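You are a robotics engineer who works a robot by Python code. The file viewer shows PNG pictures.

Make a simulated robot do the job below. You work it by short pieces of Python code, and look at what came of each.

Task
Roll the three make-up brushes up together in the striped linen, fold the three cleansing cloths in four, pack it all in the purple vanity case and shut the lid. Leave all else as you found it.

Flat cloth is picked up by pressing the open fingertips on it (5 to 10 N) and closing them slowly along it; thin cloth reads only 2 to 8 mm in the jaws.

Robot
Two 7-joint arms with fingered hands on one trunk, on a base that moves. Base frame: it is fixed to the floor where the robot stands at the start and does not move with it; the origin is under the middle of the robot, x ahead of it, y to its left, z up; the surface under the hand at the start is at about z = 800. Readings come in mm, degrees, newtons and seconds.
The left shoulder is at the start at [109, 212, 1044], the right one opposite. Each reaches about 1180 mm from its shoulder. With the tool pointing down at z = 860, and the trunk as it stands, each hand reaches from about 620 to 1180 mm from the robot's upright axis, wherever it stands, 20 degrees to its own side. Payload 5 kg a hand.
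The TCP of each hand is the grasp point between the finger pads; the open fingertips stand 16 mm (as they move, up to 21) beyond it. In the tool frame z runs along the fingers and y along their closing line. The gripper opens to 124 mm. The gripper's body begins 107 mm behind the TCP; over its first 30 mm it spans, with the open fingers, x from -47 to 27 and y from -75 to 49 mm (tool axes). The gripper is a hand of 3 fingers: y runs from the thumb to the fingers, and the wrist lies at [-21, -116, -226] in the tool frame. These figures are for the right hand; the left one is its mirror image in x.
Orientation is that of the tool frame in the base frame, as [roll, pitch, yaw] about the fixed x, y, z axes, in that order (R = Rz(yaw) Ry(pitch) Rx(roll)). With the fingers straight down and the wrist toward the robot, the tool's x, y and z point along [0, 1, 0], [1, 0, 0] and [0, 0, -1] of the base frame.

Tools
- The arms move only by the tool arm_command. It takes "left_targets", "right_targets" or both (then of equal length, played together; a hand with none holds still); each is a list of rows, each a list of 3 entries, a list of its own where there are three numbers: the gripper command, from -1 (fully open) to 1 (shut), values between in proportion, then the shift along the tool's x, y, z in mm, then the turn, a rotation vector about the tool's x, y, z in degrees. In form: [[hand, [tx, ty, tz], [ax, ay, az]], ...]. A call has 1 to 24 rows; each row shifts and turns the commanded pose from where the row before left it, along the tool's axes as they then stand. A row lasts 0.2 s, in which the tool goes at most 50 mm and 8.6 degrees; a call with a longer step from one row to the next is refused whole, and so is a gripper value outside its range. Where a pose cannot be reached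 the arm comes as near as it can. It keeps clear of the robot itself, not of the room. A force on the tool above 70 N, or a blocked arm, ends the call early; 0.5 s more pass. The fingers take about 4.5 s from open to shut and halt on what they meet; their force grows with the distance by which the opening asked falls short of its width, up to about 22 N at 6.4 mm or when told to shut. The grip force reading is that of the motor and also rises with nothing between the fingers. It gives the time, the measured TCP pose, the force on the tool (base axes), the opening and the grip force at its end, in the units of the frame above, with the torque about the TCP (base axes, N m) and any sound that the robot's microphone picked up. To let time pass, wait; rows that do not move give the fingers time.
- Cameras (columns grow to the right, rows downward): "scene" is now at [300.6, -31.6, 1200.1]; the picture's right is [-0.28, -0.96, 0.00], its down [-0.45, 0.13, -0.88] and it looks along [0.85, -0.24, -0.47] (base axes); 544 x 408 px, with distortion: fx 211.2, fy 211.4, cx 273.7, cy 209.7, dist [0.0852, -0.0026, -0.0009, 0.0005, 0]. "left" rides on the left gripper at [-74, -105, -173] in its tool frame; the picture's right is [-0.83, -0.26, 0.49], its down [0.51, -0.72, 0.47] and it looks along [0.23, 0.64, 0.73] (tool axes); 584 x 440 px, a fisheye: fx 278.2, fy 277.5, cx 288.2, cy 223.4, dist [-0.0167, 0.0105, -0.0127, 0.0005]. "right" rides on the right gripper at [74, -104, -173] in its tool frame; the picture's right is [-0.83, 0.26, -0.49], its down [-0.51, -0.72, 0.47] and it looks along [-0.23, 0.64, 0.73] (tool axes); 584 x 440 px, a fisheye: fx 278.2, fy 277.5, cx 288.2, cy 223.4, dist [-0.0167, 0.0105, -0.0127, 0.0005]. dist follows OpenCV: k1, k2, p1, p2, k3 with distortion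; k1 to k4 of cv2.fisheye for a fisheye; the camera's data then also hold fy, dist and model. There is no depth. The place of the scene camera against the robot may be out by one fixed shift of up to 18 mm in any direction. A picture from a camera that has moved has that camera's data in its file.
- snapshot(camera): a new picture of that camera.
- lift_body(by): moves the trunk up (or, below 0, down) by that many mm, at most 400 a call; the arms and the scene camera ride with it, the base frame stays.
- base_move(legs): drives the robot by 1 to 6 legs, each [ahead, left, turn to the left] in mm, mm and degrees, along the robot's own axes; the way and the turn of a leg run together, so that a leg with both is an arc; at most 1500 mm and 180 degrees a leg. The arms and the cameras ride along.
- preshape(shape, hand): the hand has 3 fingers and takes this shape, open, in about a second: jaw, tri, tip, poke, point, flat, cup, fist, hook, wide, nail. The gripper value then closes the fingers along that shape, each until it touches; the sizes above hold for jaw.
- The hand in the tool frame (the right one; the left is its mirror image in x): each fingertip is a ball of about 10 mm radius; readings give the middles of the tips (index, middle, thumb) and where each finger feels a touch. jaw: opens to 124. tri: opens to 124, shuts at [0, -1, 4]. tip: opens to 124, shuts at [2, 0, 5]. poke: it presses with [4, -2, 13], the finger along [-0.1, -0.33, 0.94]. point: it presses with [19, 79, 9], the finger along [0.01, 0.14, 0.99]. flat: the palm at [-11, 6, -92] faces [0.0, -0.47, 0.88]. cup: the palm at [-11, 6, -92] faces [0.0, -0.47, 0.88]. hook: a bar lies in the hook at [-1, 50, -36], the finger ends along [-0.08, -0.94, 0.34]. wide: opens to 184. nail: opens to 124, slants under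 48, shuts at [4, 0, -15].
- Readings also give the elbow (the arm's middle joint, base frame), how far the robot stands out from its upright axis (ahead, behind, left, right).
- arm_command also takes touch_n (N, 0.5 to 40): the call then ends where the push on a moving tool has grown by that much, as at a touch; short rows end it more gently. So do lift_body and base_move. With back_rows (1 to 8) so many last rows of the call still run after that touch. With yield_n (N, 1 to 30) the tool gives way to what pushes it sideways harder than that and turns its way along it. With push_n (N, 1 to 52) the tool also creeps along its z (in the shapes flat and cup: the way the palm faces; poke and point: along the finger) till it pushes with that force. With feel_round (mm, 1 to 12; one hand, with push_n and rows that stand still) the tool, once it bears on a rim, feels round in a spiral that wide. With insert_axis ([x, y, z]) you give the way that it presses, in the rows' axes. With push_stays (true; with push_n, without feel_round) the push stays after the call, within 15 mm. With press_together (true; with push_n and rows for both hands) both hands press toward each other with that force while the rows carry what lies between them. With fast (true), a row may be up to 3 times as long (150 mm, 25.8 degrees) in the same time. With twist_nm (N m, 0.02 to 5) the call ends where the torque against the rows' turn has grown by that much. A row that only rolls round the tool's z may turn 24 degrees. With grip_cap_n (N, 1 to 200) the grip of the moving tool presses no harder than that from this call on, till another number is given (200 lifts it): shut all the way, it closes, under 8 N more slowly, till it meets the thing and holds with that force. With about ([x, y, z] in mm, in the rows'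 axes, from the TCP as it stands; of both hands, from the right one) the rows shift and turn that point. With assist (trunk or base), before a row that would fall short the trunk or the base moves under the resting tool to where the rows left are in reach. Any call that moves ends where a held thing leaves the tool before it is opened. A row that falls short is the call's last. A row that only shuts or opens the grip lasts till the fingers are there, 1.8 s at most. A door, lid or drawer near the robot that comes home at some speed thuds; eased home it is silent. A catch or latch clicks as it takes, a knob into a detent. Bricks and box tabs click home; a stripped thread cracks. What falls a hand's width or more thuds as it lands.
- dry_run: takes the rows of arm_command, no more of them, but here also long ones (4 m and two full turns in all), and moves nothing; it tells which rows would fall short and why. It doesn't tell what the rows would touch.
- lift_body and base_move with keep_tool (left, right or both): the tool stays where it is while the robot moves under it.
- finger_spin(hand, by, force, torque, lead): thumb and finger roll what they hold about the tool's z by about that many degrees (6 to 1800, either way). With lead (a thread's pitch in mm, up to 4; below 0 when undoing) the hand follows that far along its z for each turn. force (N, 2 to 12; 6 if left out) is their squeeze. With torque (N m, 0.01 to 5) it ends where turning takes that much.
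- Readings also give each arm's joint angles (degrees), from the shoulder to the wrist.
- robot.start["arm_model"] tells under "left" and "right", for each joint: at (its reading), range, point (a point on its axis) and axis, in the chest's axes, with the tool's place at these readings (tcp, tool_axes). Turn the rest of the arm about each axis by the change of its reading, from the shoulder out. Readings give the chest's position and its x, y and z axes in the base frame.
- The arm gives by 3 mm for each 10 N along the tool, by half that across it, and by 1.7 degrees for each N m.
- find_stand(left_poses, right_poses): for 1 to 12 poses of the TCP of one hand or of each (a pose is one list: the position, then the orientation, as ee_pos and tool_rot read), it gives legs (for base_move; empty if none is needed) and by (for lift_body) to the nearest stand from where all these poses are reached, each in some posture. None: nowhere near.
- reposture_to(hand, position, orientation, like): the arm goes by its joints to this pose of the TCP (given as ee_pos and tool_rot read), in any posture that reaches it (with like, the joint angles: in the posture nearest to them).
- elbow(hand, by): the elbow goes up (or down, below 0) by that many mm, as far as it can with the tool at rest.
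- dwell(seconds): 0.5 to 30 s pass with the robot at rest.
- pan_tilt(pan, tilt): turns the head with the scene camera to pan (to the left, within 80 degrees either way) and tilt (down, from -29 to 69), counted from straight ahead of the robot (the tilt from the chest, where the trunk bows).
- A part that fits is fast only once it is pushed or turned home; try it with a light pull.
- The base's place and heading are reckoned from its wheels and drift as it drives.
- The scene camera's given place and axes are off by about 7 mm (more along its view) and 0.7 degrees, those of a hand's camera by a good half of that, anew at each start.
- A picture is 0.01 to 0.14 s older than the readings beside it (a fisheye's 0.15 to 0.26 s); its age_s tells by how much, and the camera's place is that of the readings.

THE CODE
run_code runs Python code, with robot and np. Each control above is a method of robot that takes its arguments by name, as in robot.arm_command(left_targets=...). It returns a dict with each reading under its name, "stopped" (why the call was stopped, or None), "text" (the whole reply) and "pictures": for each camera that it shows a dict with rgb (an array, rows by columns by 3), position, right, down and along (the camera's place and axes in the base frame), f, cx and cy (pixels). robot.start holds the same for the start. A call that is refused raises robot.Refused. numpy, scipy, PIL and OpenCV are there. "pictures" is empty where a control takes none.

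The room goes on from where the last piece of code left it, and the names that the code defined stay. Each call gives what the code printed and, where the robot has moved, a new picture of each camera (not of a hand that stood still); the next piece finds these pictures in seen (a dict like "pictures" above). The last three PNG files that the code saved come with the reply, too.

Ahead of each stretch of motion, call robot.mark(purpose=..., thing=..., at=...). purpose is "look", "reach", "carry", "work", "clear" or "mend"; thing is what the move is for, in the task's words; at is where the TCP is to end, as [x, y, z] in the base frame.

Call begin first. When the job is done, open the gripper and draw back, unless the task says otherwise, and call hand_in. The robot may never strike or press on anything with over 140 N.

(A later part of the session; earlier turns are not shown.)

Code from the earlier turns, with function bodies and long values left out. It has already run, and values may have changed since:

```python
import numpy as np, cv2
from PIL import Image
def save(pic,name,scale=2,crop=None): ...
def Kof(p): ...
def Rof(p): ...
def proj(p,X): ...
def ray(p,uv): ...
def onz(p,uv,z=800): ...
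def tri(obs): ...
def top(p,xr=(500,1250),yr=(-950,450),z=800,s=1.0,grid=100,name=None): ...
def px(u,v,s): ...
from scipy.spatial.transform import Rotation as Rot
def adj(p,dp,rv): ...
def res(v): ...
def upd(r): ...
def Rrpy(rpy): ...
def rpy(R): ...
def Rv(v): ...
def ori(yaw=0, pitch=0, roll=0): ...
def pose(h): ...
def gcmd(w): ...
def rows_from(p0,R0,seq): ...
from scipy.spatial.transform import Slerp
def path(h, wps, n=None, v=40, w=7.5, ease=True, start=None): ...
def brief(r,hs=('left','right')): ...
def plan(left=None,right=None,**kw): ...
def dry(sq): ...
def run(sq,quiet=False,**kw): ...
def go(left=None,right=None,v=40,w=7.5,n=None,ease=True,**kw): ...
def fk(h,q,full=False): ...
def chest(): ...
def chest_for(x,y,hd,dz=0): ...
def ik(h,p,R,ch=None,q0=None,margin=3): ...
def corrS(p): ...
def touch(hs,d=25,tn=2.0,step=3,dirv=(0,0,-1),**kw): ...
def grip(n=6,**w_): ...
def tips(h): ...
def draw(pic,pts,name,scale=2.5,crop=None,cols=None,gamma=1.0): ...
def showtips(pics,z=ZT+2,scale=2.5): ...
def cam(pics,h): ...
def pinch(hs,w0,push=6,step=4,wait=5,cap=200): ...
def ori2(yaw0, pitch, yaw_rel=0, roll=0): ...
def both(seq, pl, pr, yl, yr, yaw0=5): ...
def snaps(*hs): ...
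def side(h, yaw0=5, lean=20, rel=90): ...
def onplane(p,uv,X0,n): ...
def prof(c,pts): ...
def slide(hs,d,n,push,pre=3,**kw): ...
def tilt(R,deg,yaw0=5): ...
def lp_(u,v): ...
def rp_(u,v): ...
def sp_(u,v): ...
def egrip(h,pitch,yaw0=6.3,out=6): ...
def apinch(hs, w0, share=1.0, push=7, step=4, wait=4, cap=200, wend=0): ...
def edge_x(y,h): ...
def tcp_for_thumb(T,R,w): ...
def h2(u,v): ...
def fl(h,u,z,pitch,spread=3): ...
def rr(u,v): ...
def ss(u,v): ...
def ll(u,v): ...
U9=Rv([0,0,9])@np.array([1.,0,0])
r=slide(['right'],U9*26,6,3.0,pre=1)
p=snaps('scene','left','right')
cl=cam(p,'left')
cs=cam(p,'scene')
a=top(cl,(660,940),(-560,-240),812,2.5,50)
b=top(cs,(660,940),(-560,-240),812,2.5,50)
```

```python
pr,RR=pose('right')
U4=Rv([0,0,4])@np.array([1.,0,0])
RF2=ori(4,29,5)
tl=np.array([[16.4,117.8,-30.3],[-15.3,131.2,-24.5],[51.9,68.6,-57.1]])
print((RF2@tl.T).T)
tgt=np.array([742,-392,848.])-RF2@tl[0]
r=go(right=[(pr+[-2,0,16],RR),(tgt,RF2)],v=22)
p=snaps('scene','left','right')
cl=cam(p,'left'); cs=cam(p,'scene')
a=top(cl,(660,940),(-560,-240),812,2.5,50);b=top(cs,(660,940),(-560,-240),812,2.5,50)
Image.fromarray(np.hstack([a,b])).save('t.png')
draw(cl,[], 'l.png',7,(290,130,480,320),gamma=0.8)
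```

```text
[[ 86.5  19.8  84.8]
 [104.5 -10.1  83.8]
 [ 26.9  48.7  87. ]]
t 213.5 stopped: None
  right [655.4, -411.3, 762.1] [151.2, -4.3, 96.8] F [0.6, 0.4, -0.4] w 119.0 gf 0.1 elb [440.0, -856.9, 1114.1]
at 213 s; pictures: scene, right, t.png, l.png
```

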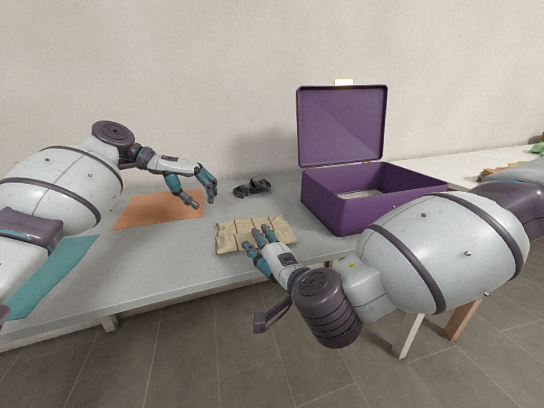

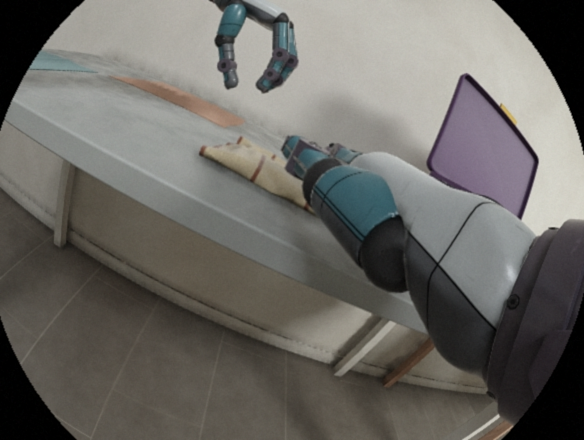

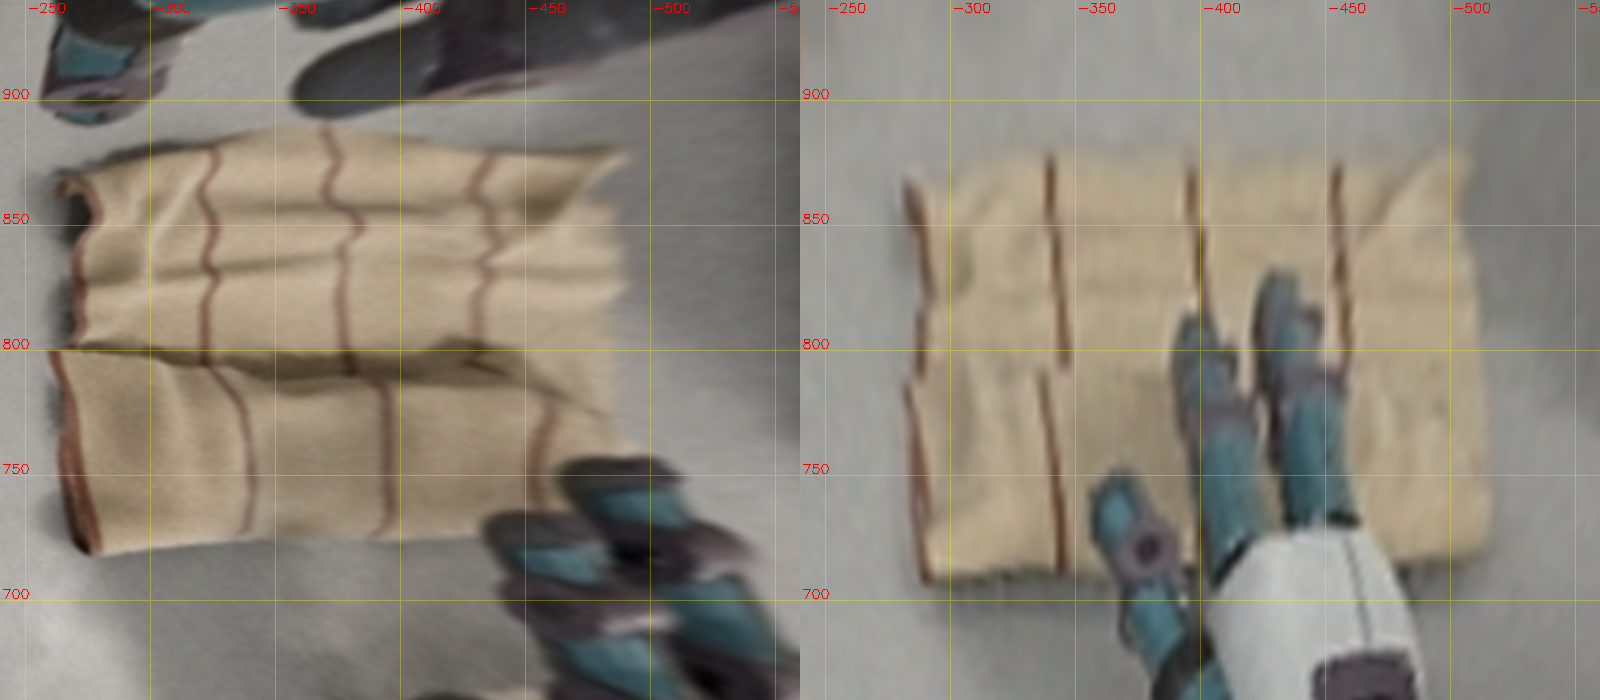

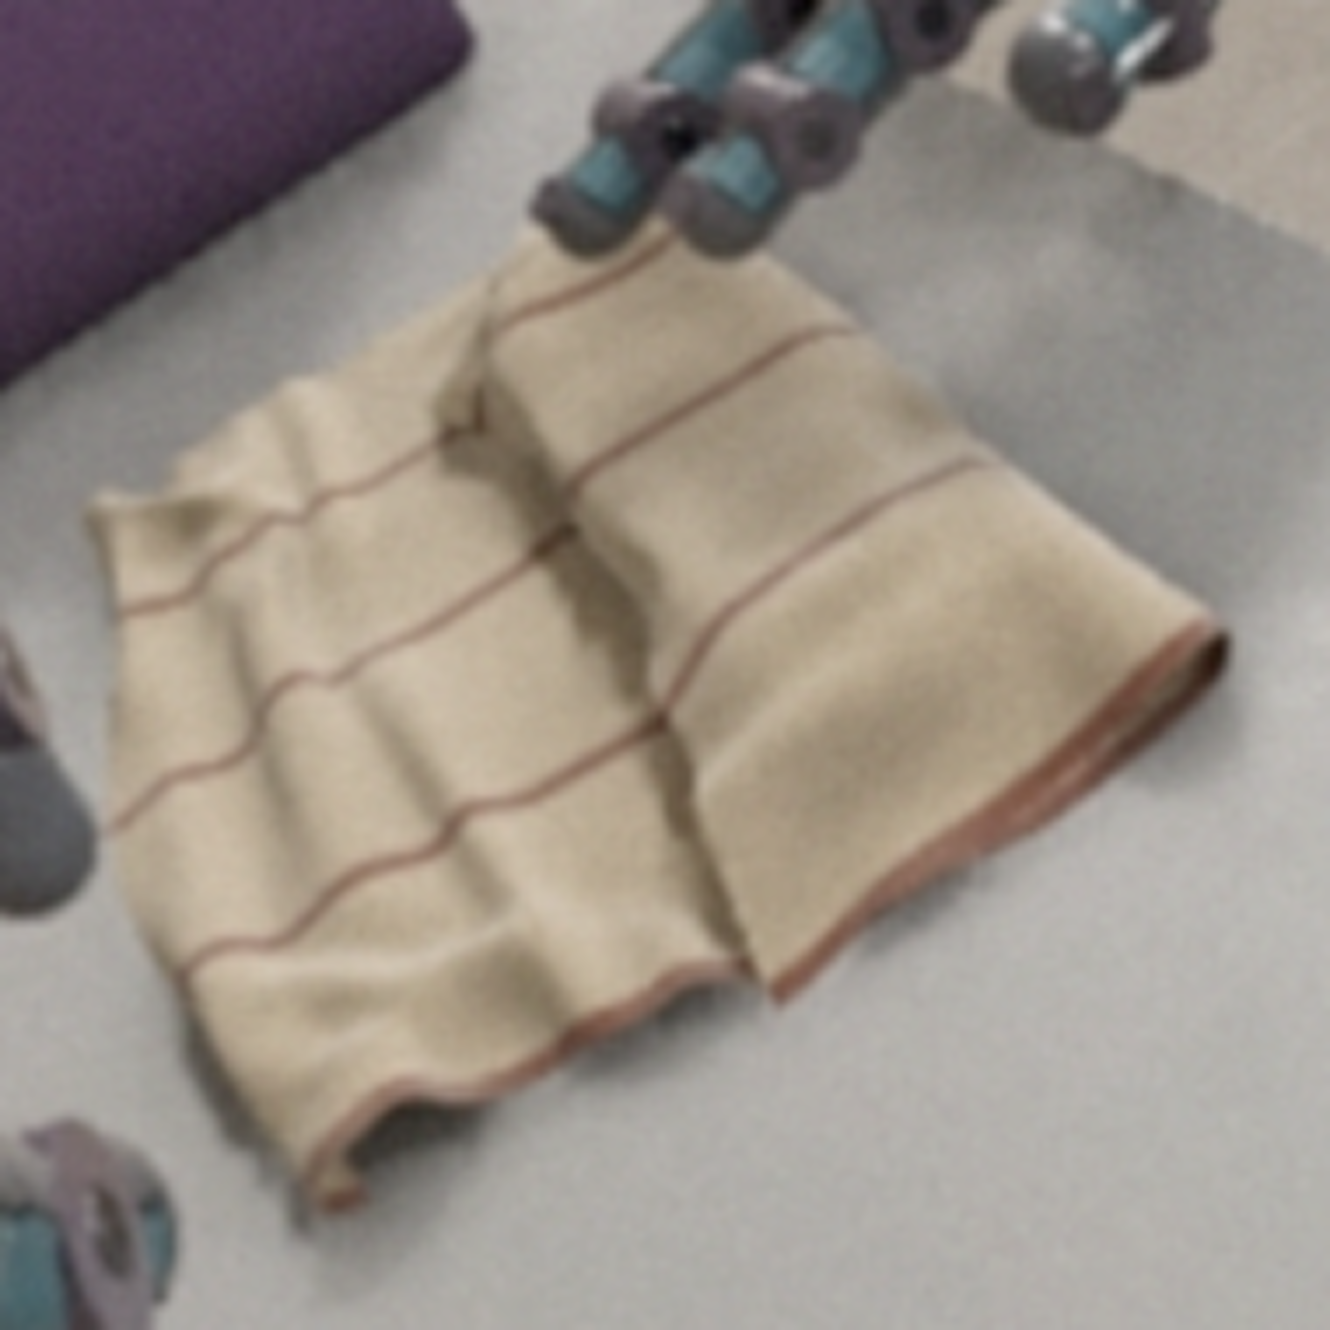

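```python
tgt=np.array([742,-390,828.])-RF2@tl[0]
r=go(right=[(tgt,RF2)],n=3,ease=False,quiet=True)
r=touch('right',d=9,tn=1.5,step=2.5)
print(tips('right'),r.get('right_touch'))
r=slide(['right'],U4*48,10,2.5,pre=1)
print(tips('right'),r.get('right_touch'))
p=snaps('scene','left','right')
cl=cam(p,'left'); cs=cam(p,'scene')
a=top(cl,(660,940),(-560,-240),812,2.5,50);b=top(cs,(660,940),(-560,-240),812,2.5,50)
Image.fromarray(np.hstack([a,b])).save('t.png')
draw(cl,[], 'l.png',7,(290,130,480,320),gamma=0.8)
```

```text
t 215.7 stopped: stopped in row 4 (right hand): the force on the tool changed by as much as was asked; the commanded pose now lies on the row's line, as far along as the tool got
  right [656.0, -410.5, 738.5] [150.8, -4.2, 96.2] F [0.6, -0.1, 0.3] w 0.0 gf 0.1 elb [448.7, -848.9, 1097.1]
[[ 743.6 -391.5  823.5]
 [ 760.5 -419.5  822. ]
 [ 683.1 -362.   826.7]] None
t 218.5 stopped: None
  right [703.9, -407.0, 738.4] [150.1, -4.1, 96.3] F [-0.3, -0.6, 4.7] w 0.0 gf 0.0 elb [455.0, -840.1, 1099.9]
[[ 790.4 -387.9  824.4]
 [ 807.4 -416.   821.5]
 [ 729.9 -358.5  826.9]] [None, [-15.4, 101.3, -30.7], None]
at 219 s; pictures: scene, right, t.png, l.png
```

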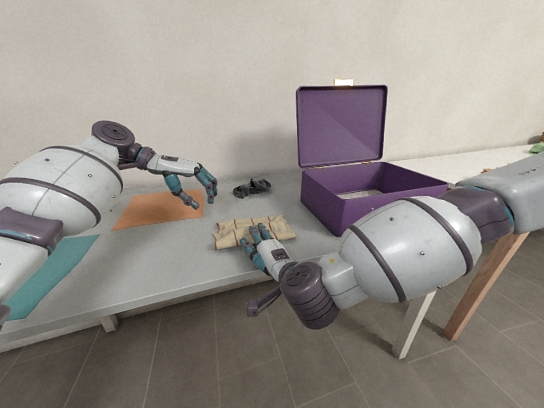

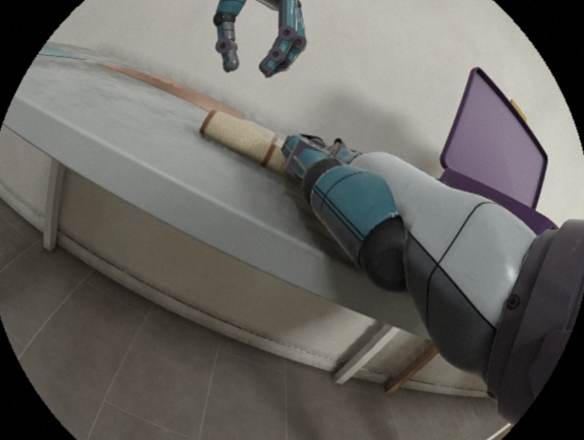

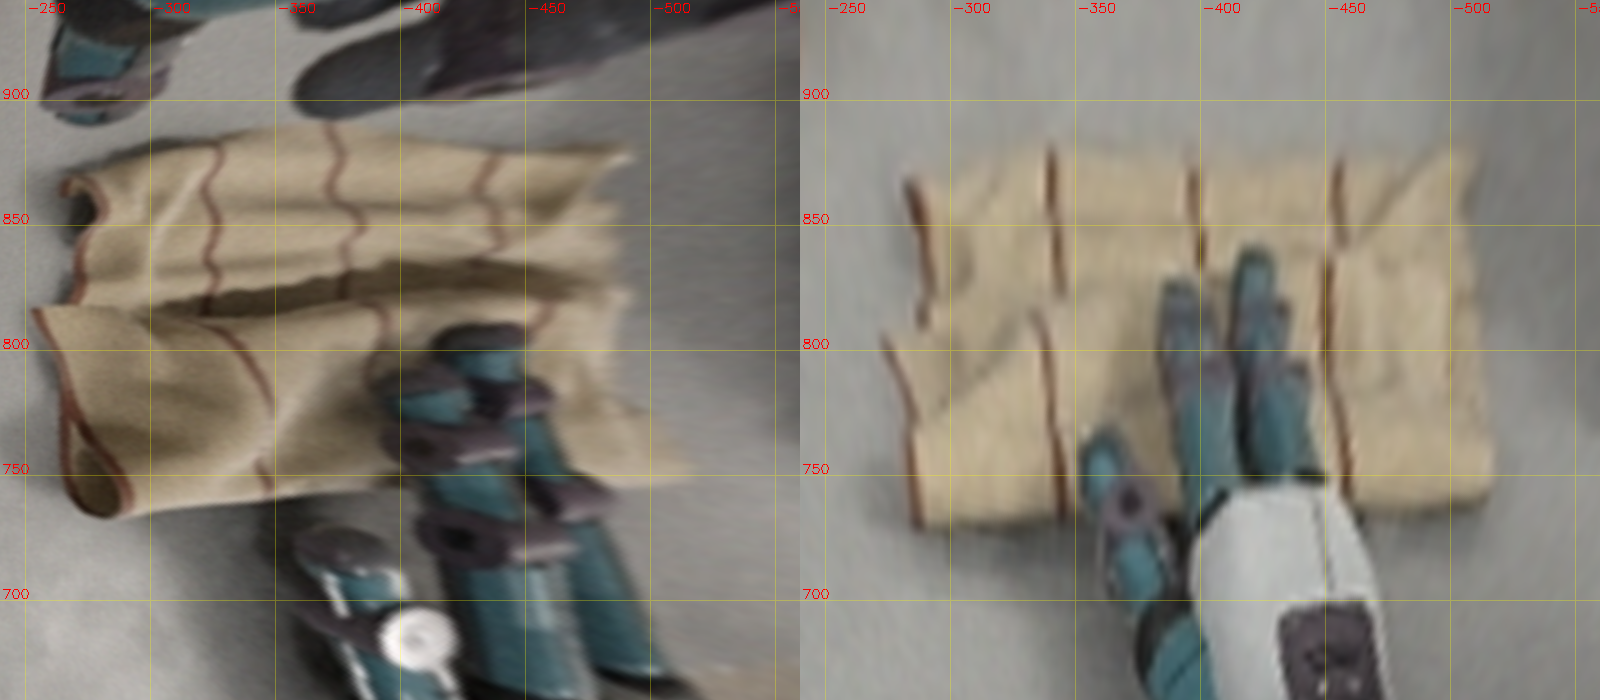

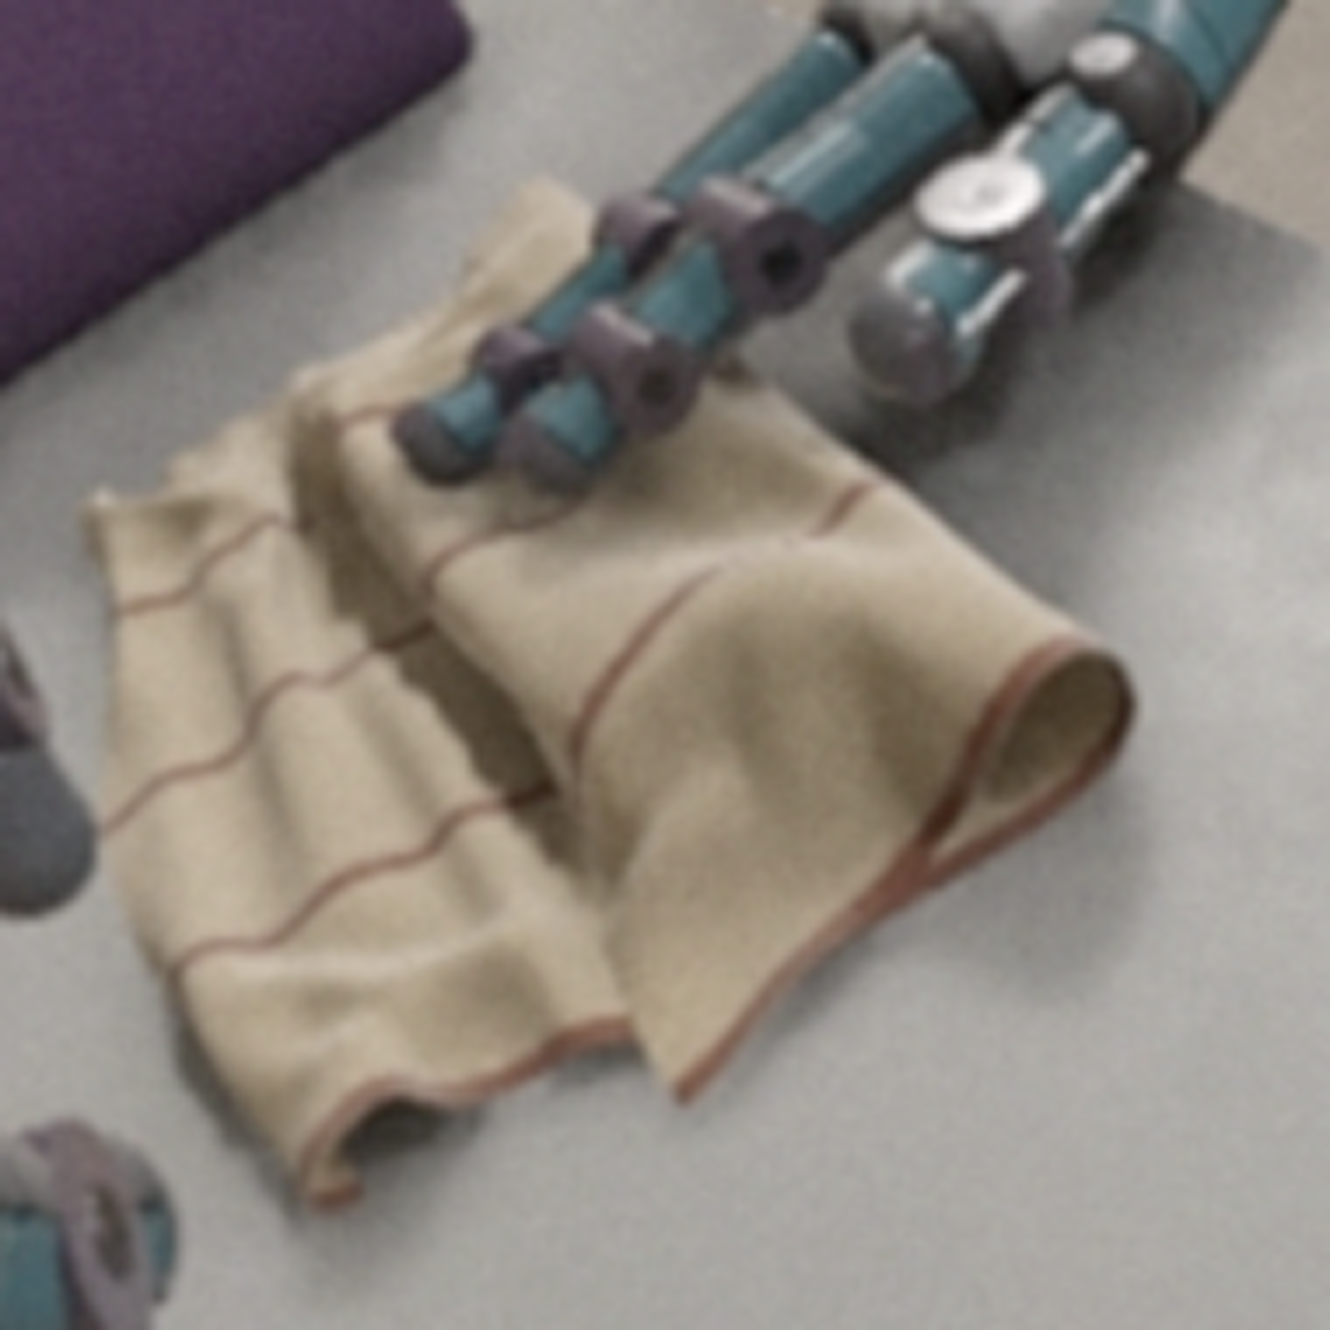

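```python
r=slide(['right'],U4*26,6,2.5,pre=1)
print(tips('right'),r.get('right_touch'))
p=snaps('scene','left','right')
cl=cam(p,'left'); cs=cam(p,'scene')
a=top(cl,(660,940),(-560,-240),812,2.5,50);b=top(cs,(660,940),(-560,-240),812,2.5,50)
Image.fromarray(np.hstack([a,b])).save('t.png')
draw(cl,[], 'l.png',7,(290,130,480,320),gamma=0.8)
```

```text
t 220.5 stopped: None
  right [729.7, -405.3, 732.9] [150.9, -4.2, 96.3] F [-0.1, 0.3, -0.3] w 0.0 gf 0.1 elb [460.1, -834.1, 1099.9]
[[ 817.4 -386.1  817.7]
 [ 833.1 -414.9  815.2]
 [ 756.9 -356.8  821.1]] None
at 221 s; pictures: scene, right, t.png, l.png
```

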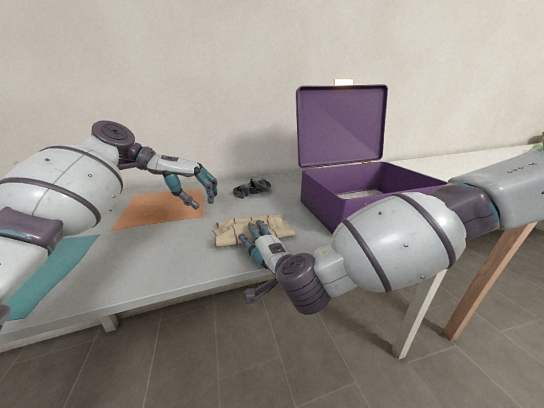

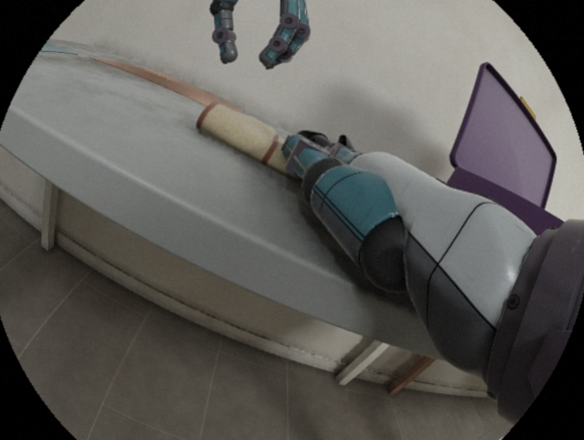

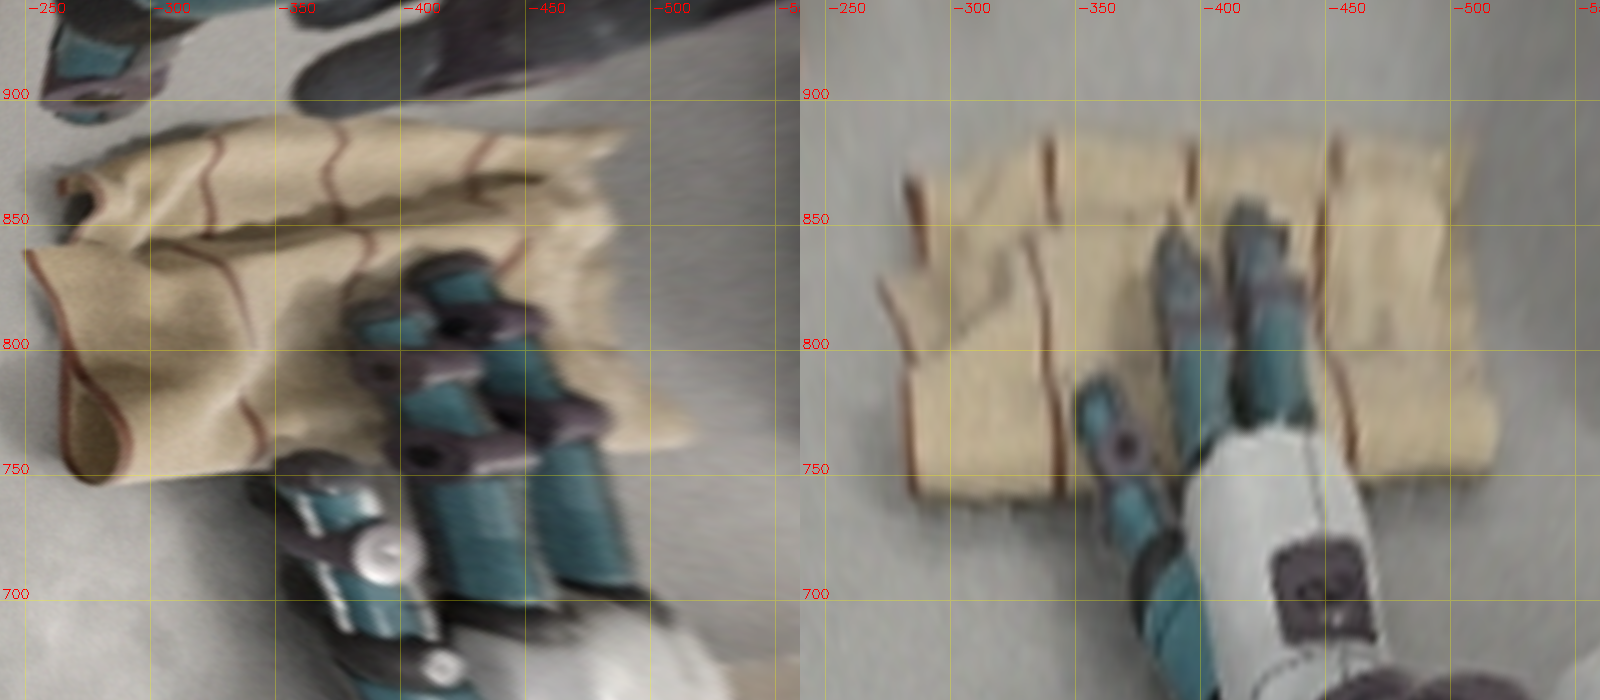

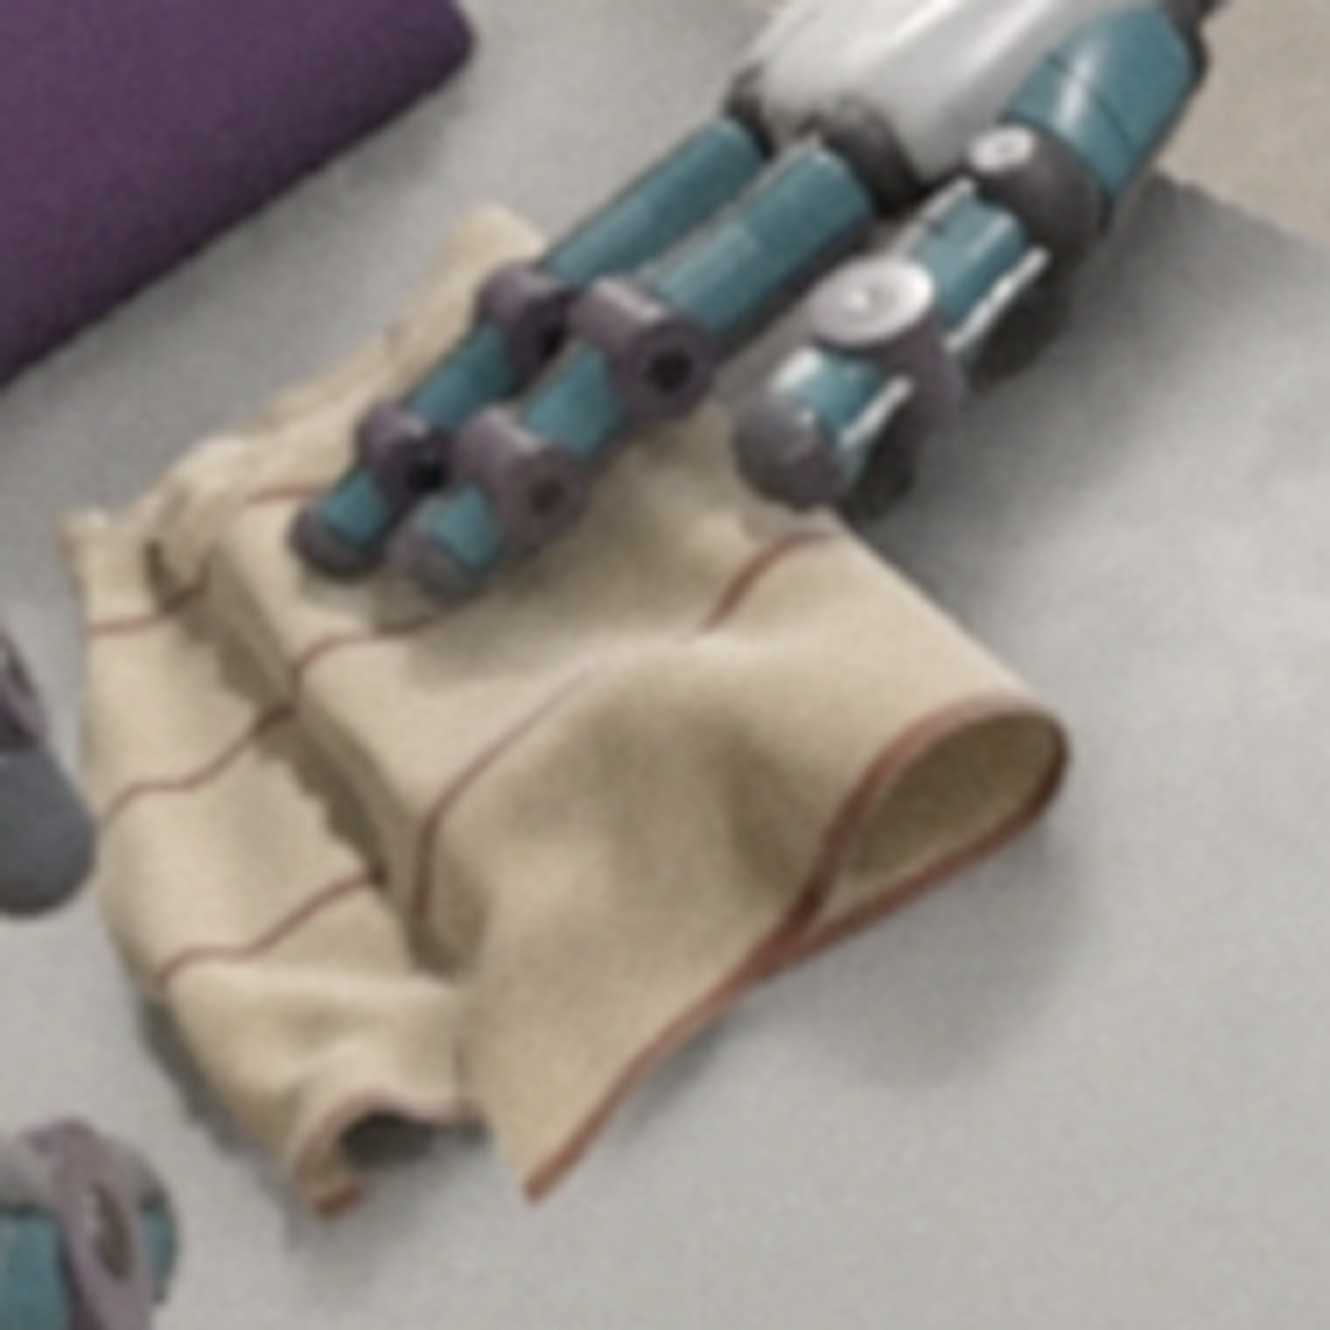

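```python
robot.mark(purpose='mend',thing='striped linen',at=[670,-410,738])
r=slide(['right'],-U4*50,10,2.5,pre=2)
print(tips('right'),r.get('right_touch'))
p=snaps('scene','left','right')
cl=cam(p,'left'); cs=cam(p,'scene')
a=top(cl,(660,940),(-560,-240),812,2.5,50);b=top(cs,(660,940),(-560,-240),812,2.5,50)
Image.fromarray(np.hstack([a,b])).save('t.png')
draw(cl,[], 'l.png',7,(290,130,480,320),gamma=0.8)
```

```text
t 223.5 stopped: None
  right [680.5, -408.4, 732.2] [150.4, -4.2, 96.3] F [1.8, 0.1, 3.7] w 0.0 gf 0.0 elb [452.1, -844.9, 1091.9]
[[ 767.5 -389.4  817.8]
 [ 783.  -419.3  815.8]
 [ 706.9 -360.   820.6]] None
at 224 s; pictures: scene, right, t.png, l.png
```

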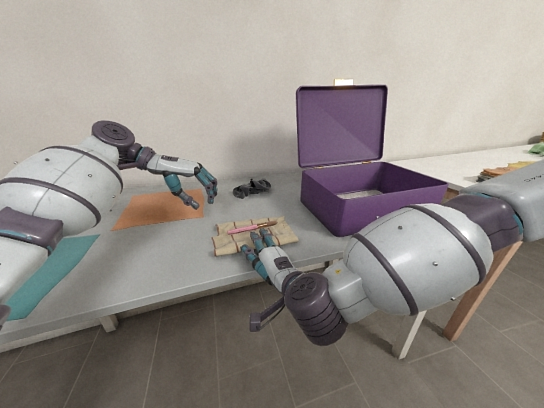

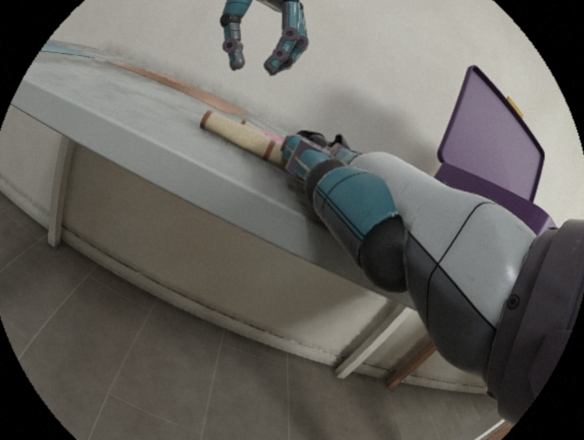

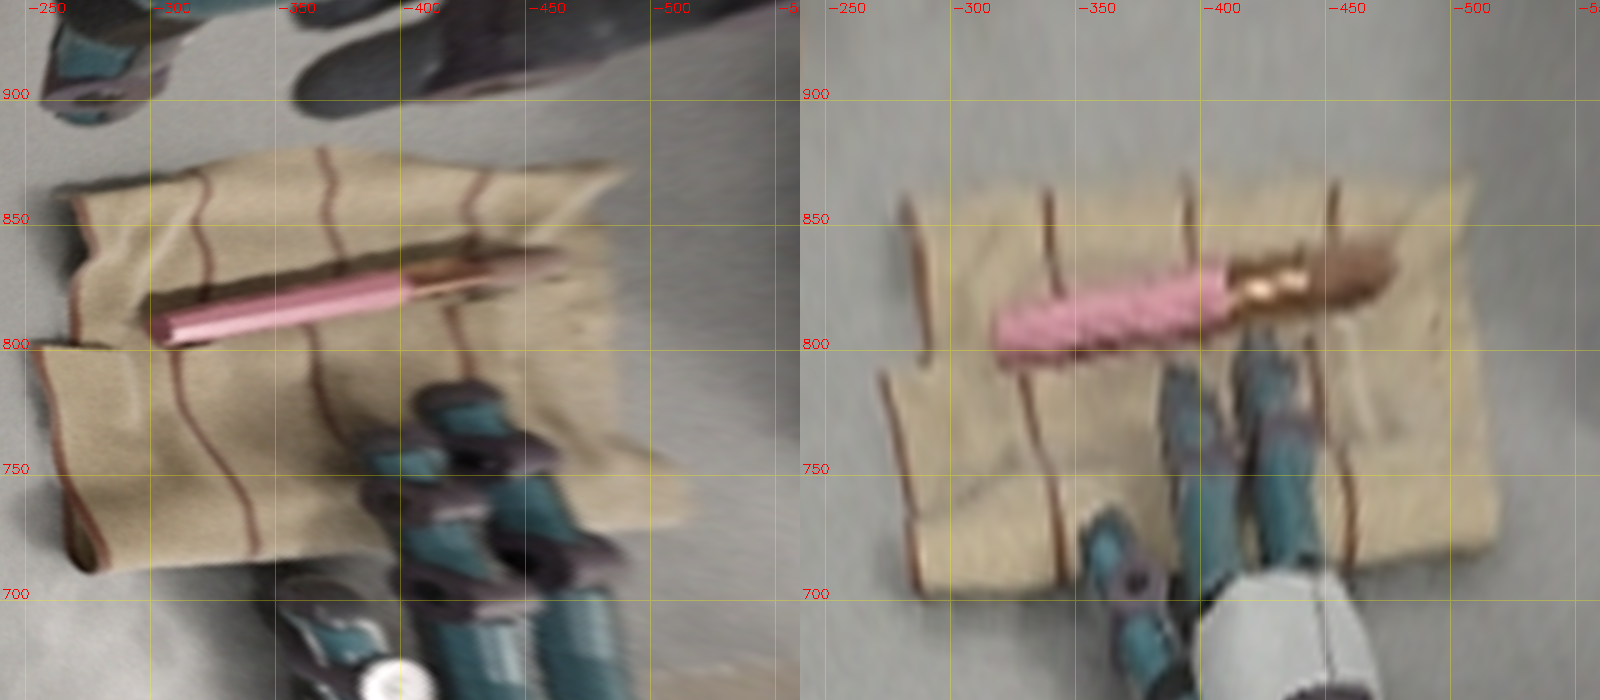

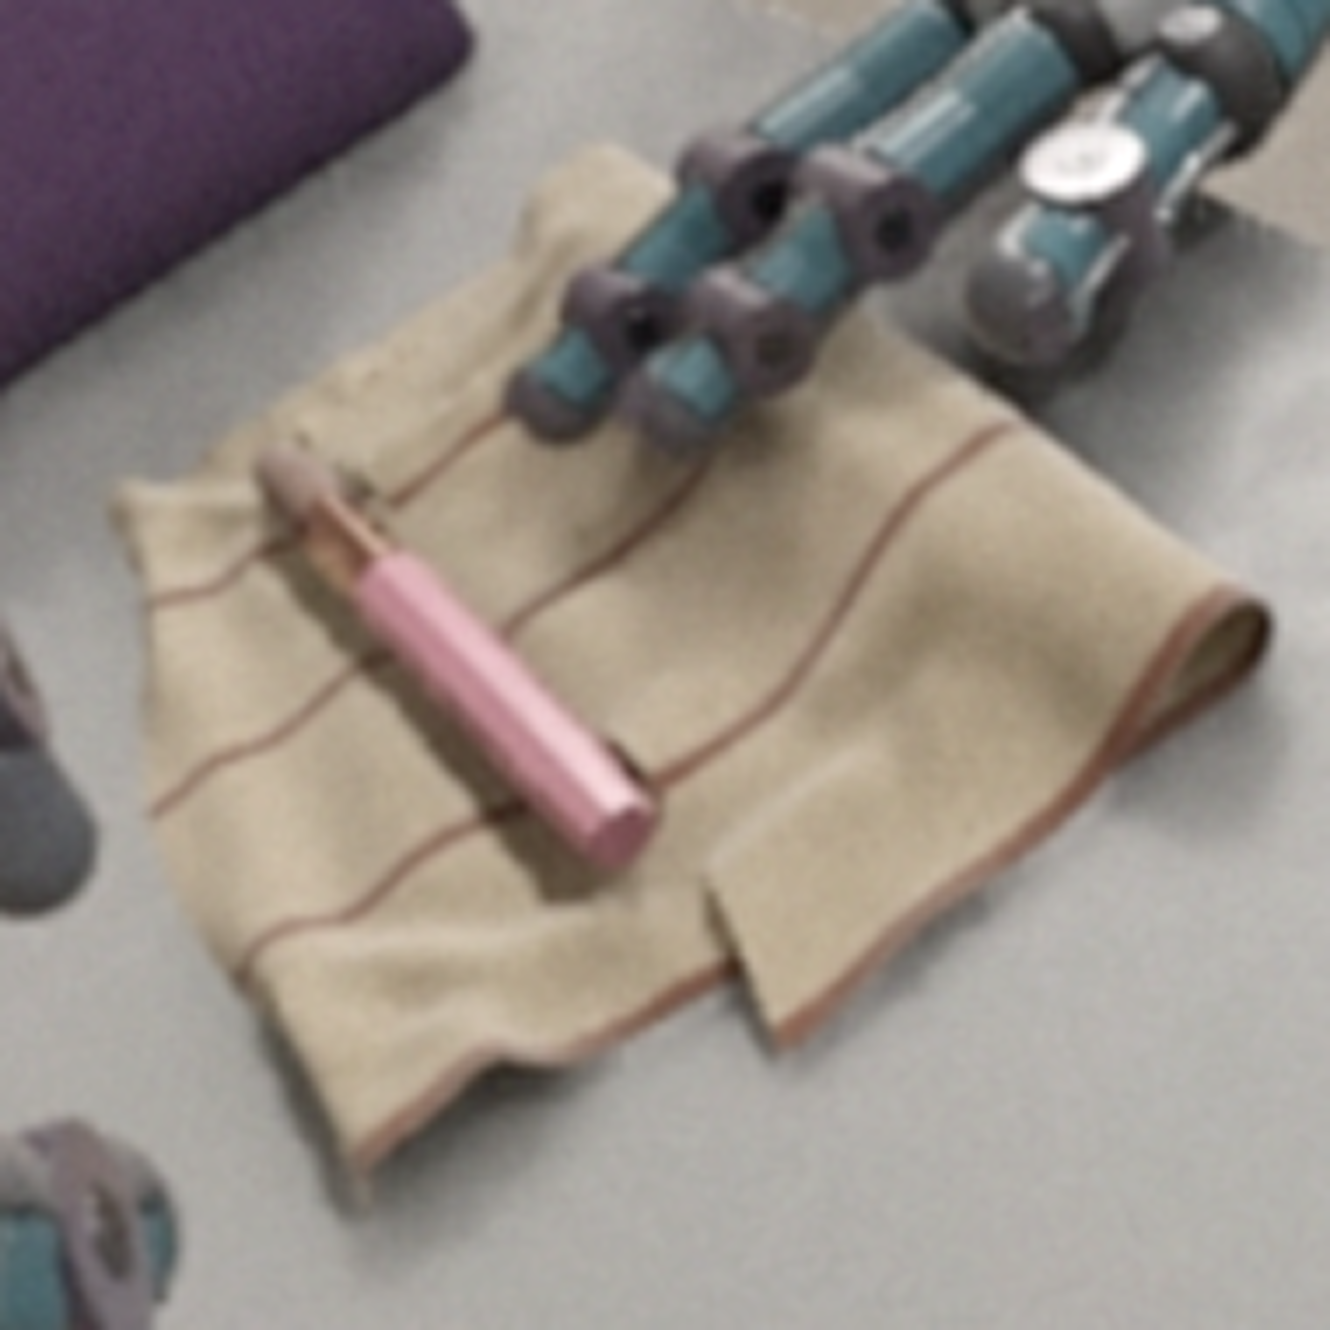

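```python
r=slide(['right'],-U4*44,10,2.0,pre=1)
print(tips('right'),r.get('right_touch'))
p=snaps('scene','left','right')
cl=cam(p,'left'); cs=cam(p,'scene')
a=top(cl,(630,910),(-560,-240),808,2.5,50);b=top(cs,(630,910),(-560,-240),808,2.5,50)
Image.fromarray(np.hstack([a,b])).save('t.png')
draw(cl,[], 'l.png',6,(290,110,510,320),gamma=0.8)
```

```text
t 226.3 stopped: None
  right [636.6, -411.2, 734.8] [150.5, -4.3, 96.3] F [1.2, 0.0, 3.2] w 0.0 gf 0.0 elb [447.0, -853.1, 1087.0]
[[ 724.  -391.9  822.2]
 [ 741.3 -420.9  818.7]
 [ 663.2 -362.9  823.3]] [[16.2, 115.1, -23.9], None, None]
at 226 s; pictures: scene, right, t.png, l.png
```

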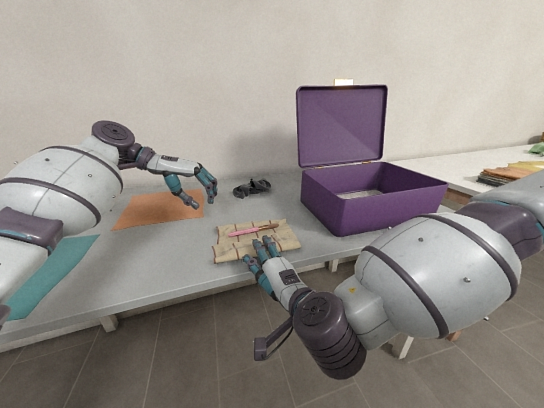

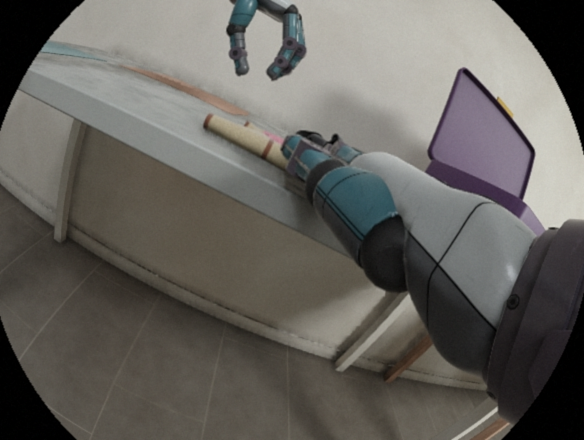

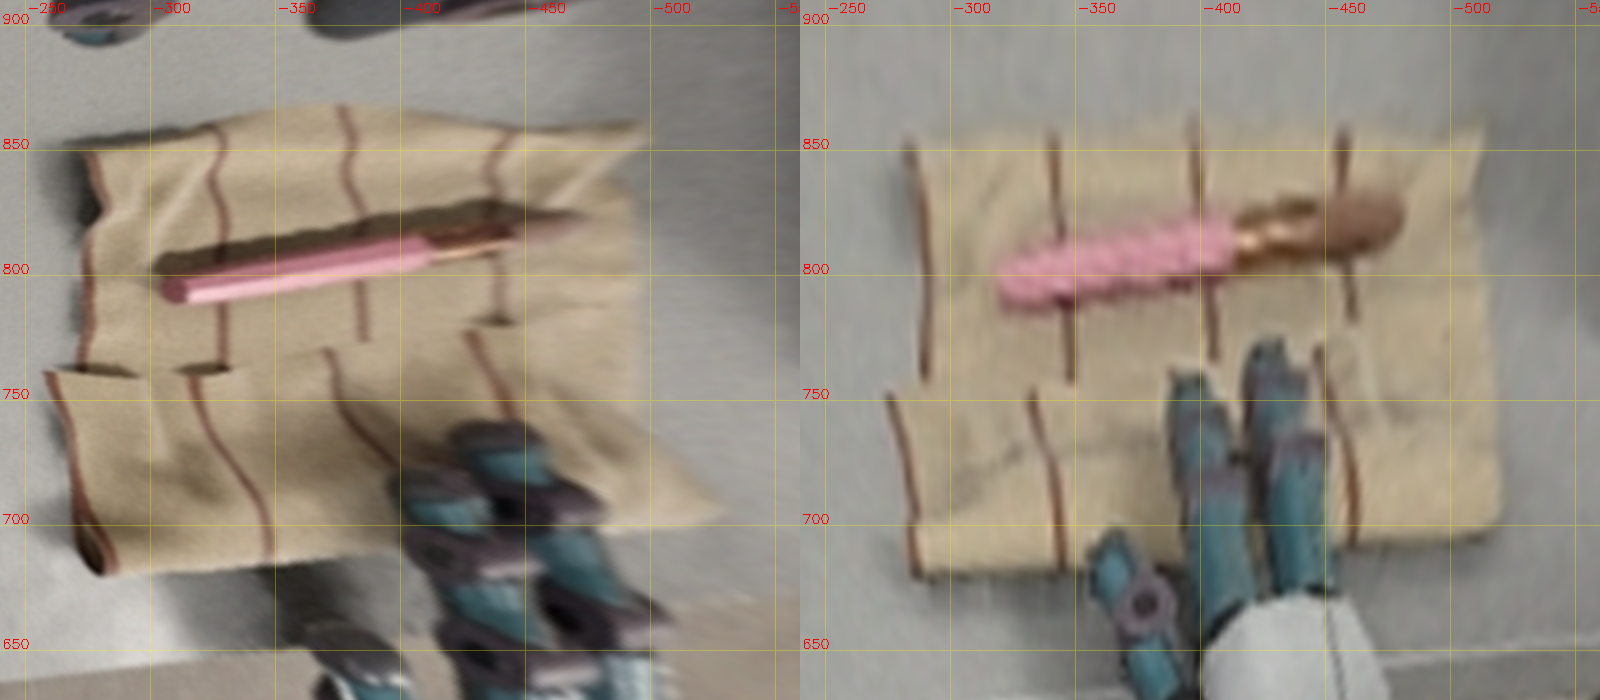

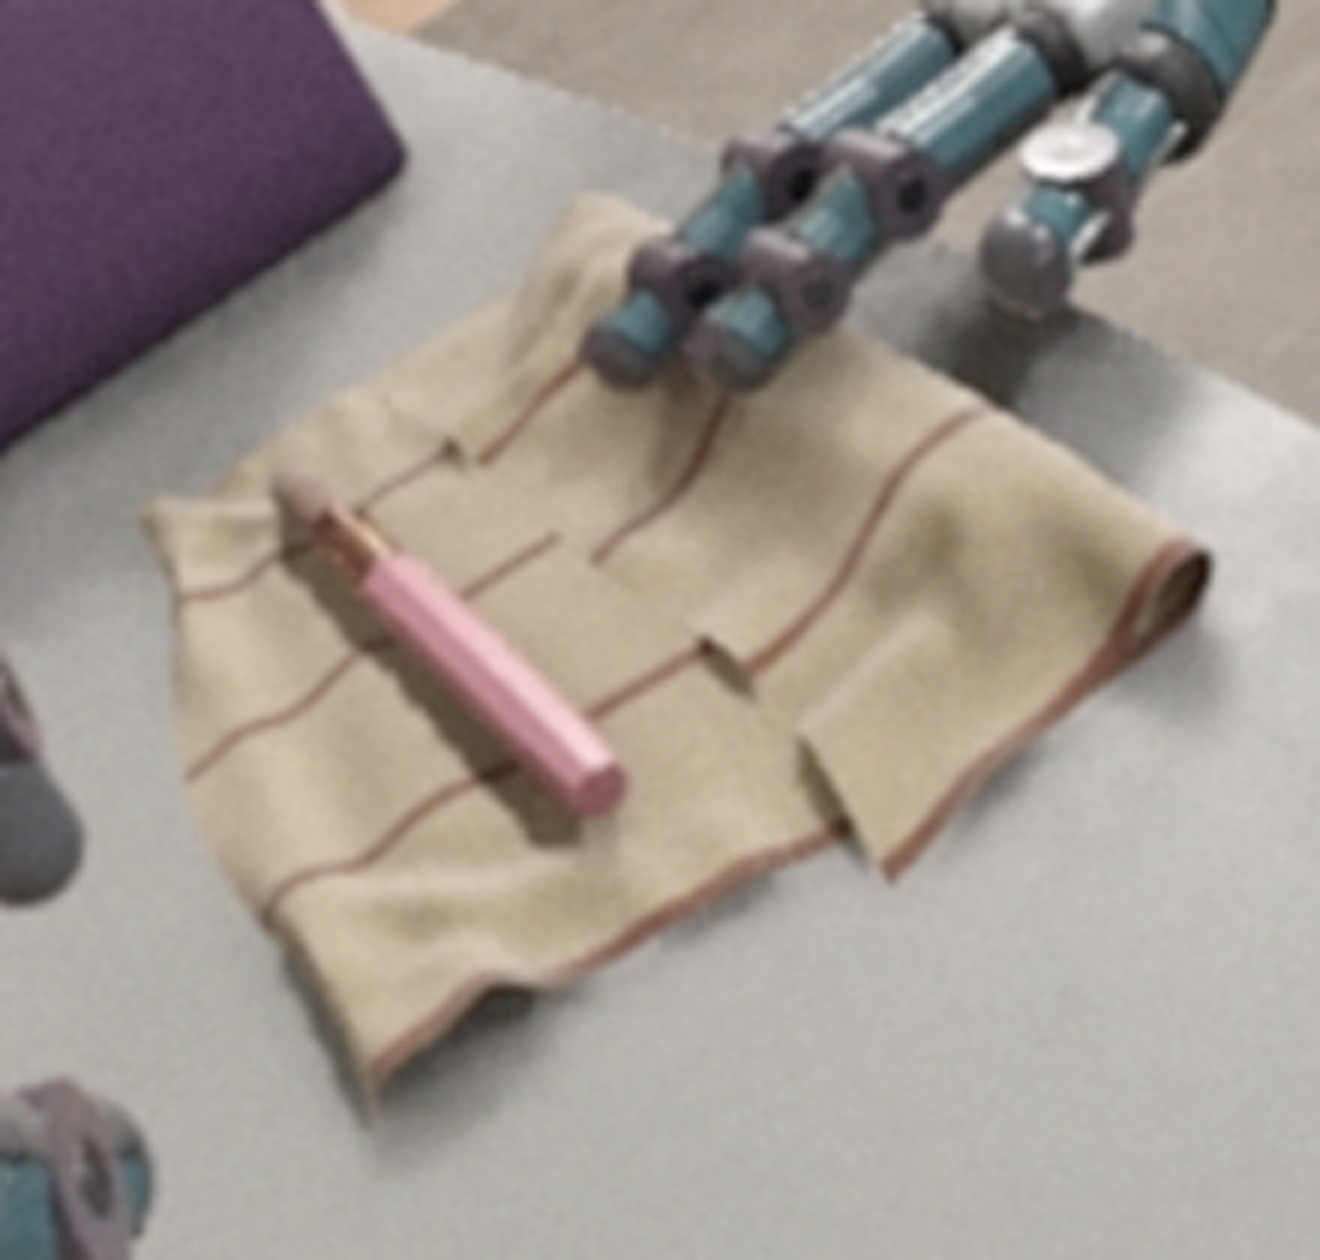

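```python
robot.mark(purpose='mend',thing='striped linen',at=[834,-386,816])
RLh=ori(14-90,1.5)
pr,RR=pose('right')
pl,RL=pose('left')
Rm=Slerp([0,1],Rot.from_matrix([RL,RLh]))
wl=[([862,-320,880],Rm(0.6).as_matrix(),gcmd(80)),([838,-382,850],RLh),([835,-385,826],RLh)]
wr=[(pr+[0,0,7],RR),(pr+U4*21+[0,0,6],RR),(pr+U4*22+[0,0,-1],RR)]
sq=plan(wl,wr,v=25,w=5)
print(len(sq['left']))
r=run(sq)
print(tips('left'),tips('right'))
p=snaps('scene','left','right')
cl=cam(p,'left'); cs=cam(p,'scene')
a=top(cl,(630,910),(-560,-240),808,2.5,50);b=top(cs,(630,910),(-560,-240),808,2.5,50)
Image.fromarray(np.hstack([a,b])).save('t.png')
save(p['left'],'l.png',2)
```

```text
9
t 228.7 stopped: None
  left [835.1, -384.5, 825.8] [178.4, -0.2, 13.9] F [-0.3, 0.4, 0.2] w 77.7 gf 0.1 elb [480.1, -28.0, 898.0]
  right [658.2, -409.8, 732.2] [150.9, -4.2, 96.3] F [0.2, 0.4, 0.3] w 119.0 gf 0.0 elb [449.1, -850.1, 1089.0]
[[ 839.2 -435.7  821.9]
 [ 862.3 -428.5  821.8]
 [ 823.3 -336.5  820. ]] [[ 745.9 -389.8  817.5]
 [ 763.4 -419.3  815.4]
 [ 685.4 -361.3  820.4]]
at 229 s; pictures: scene, right, left, t.png, l.png
```

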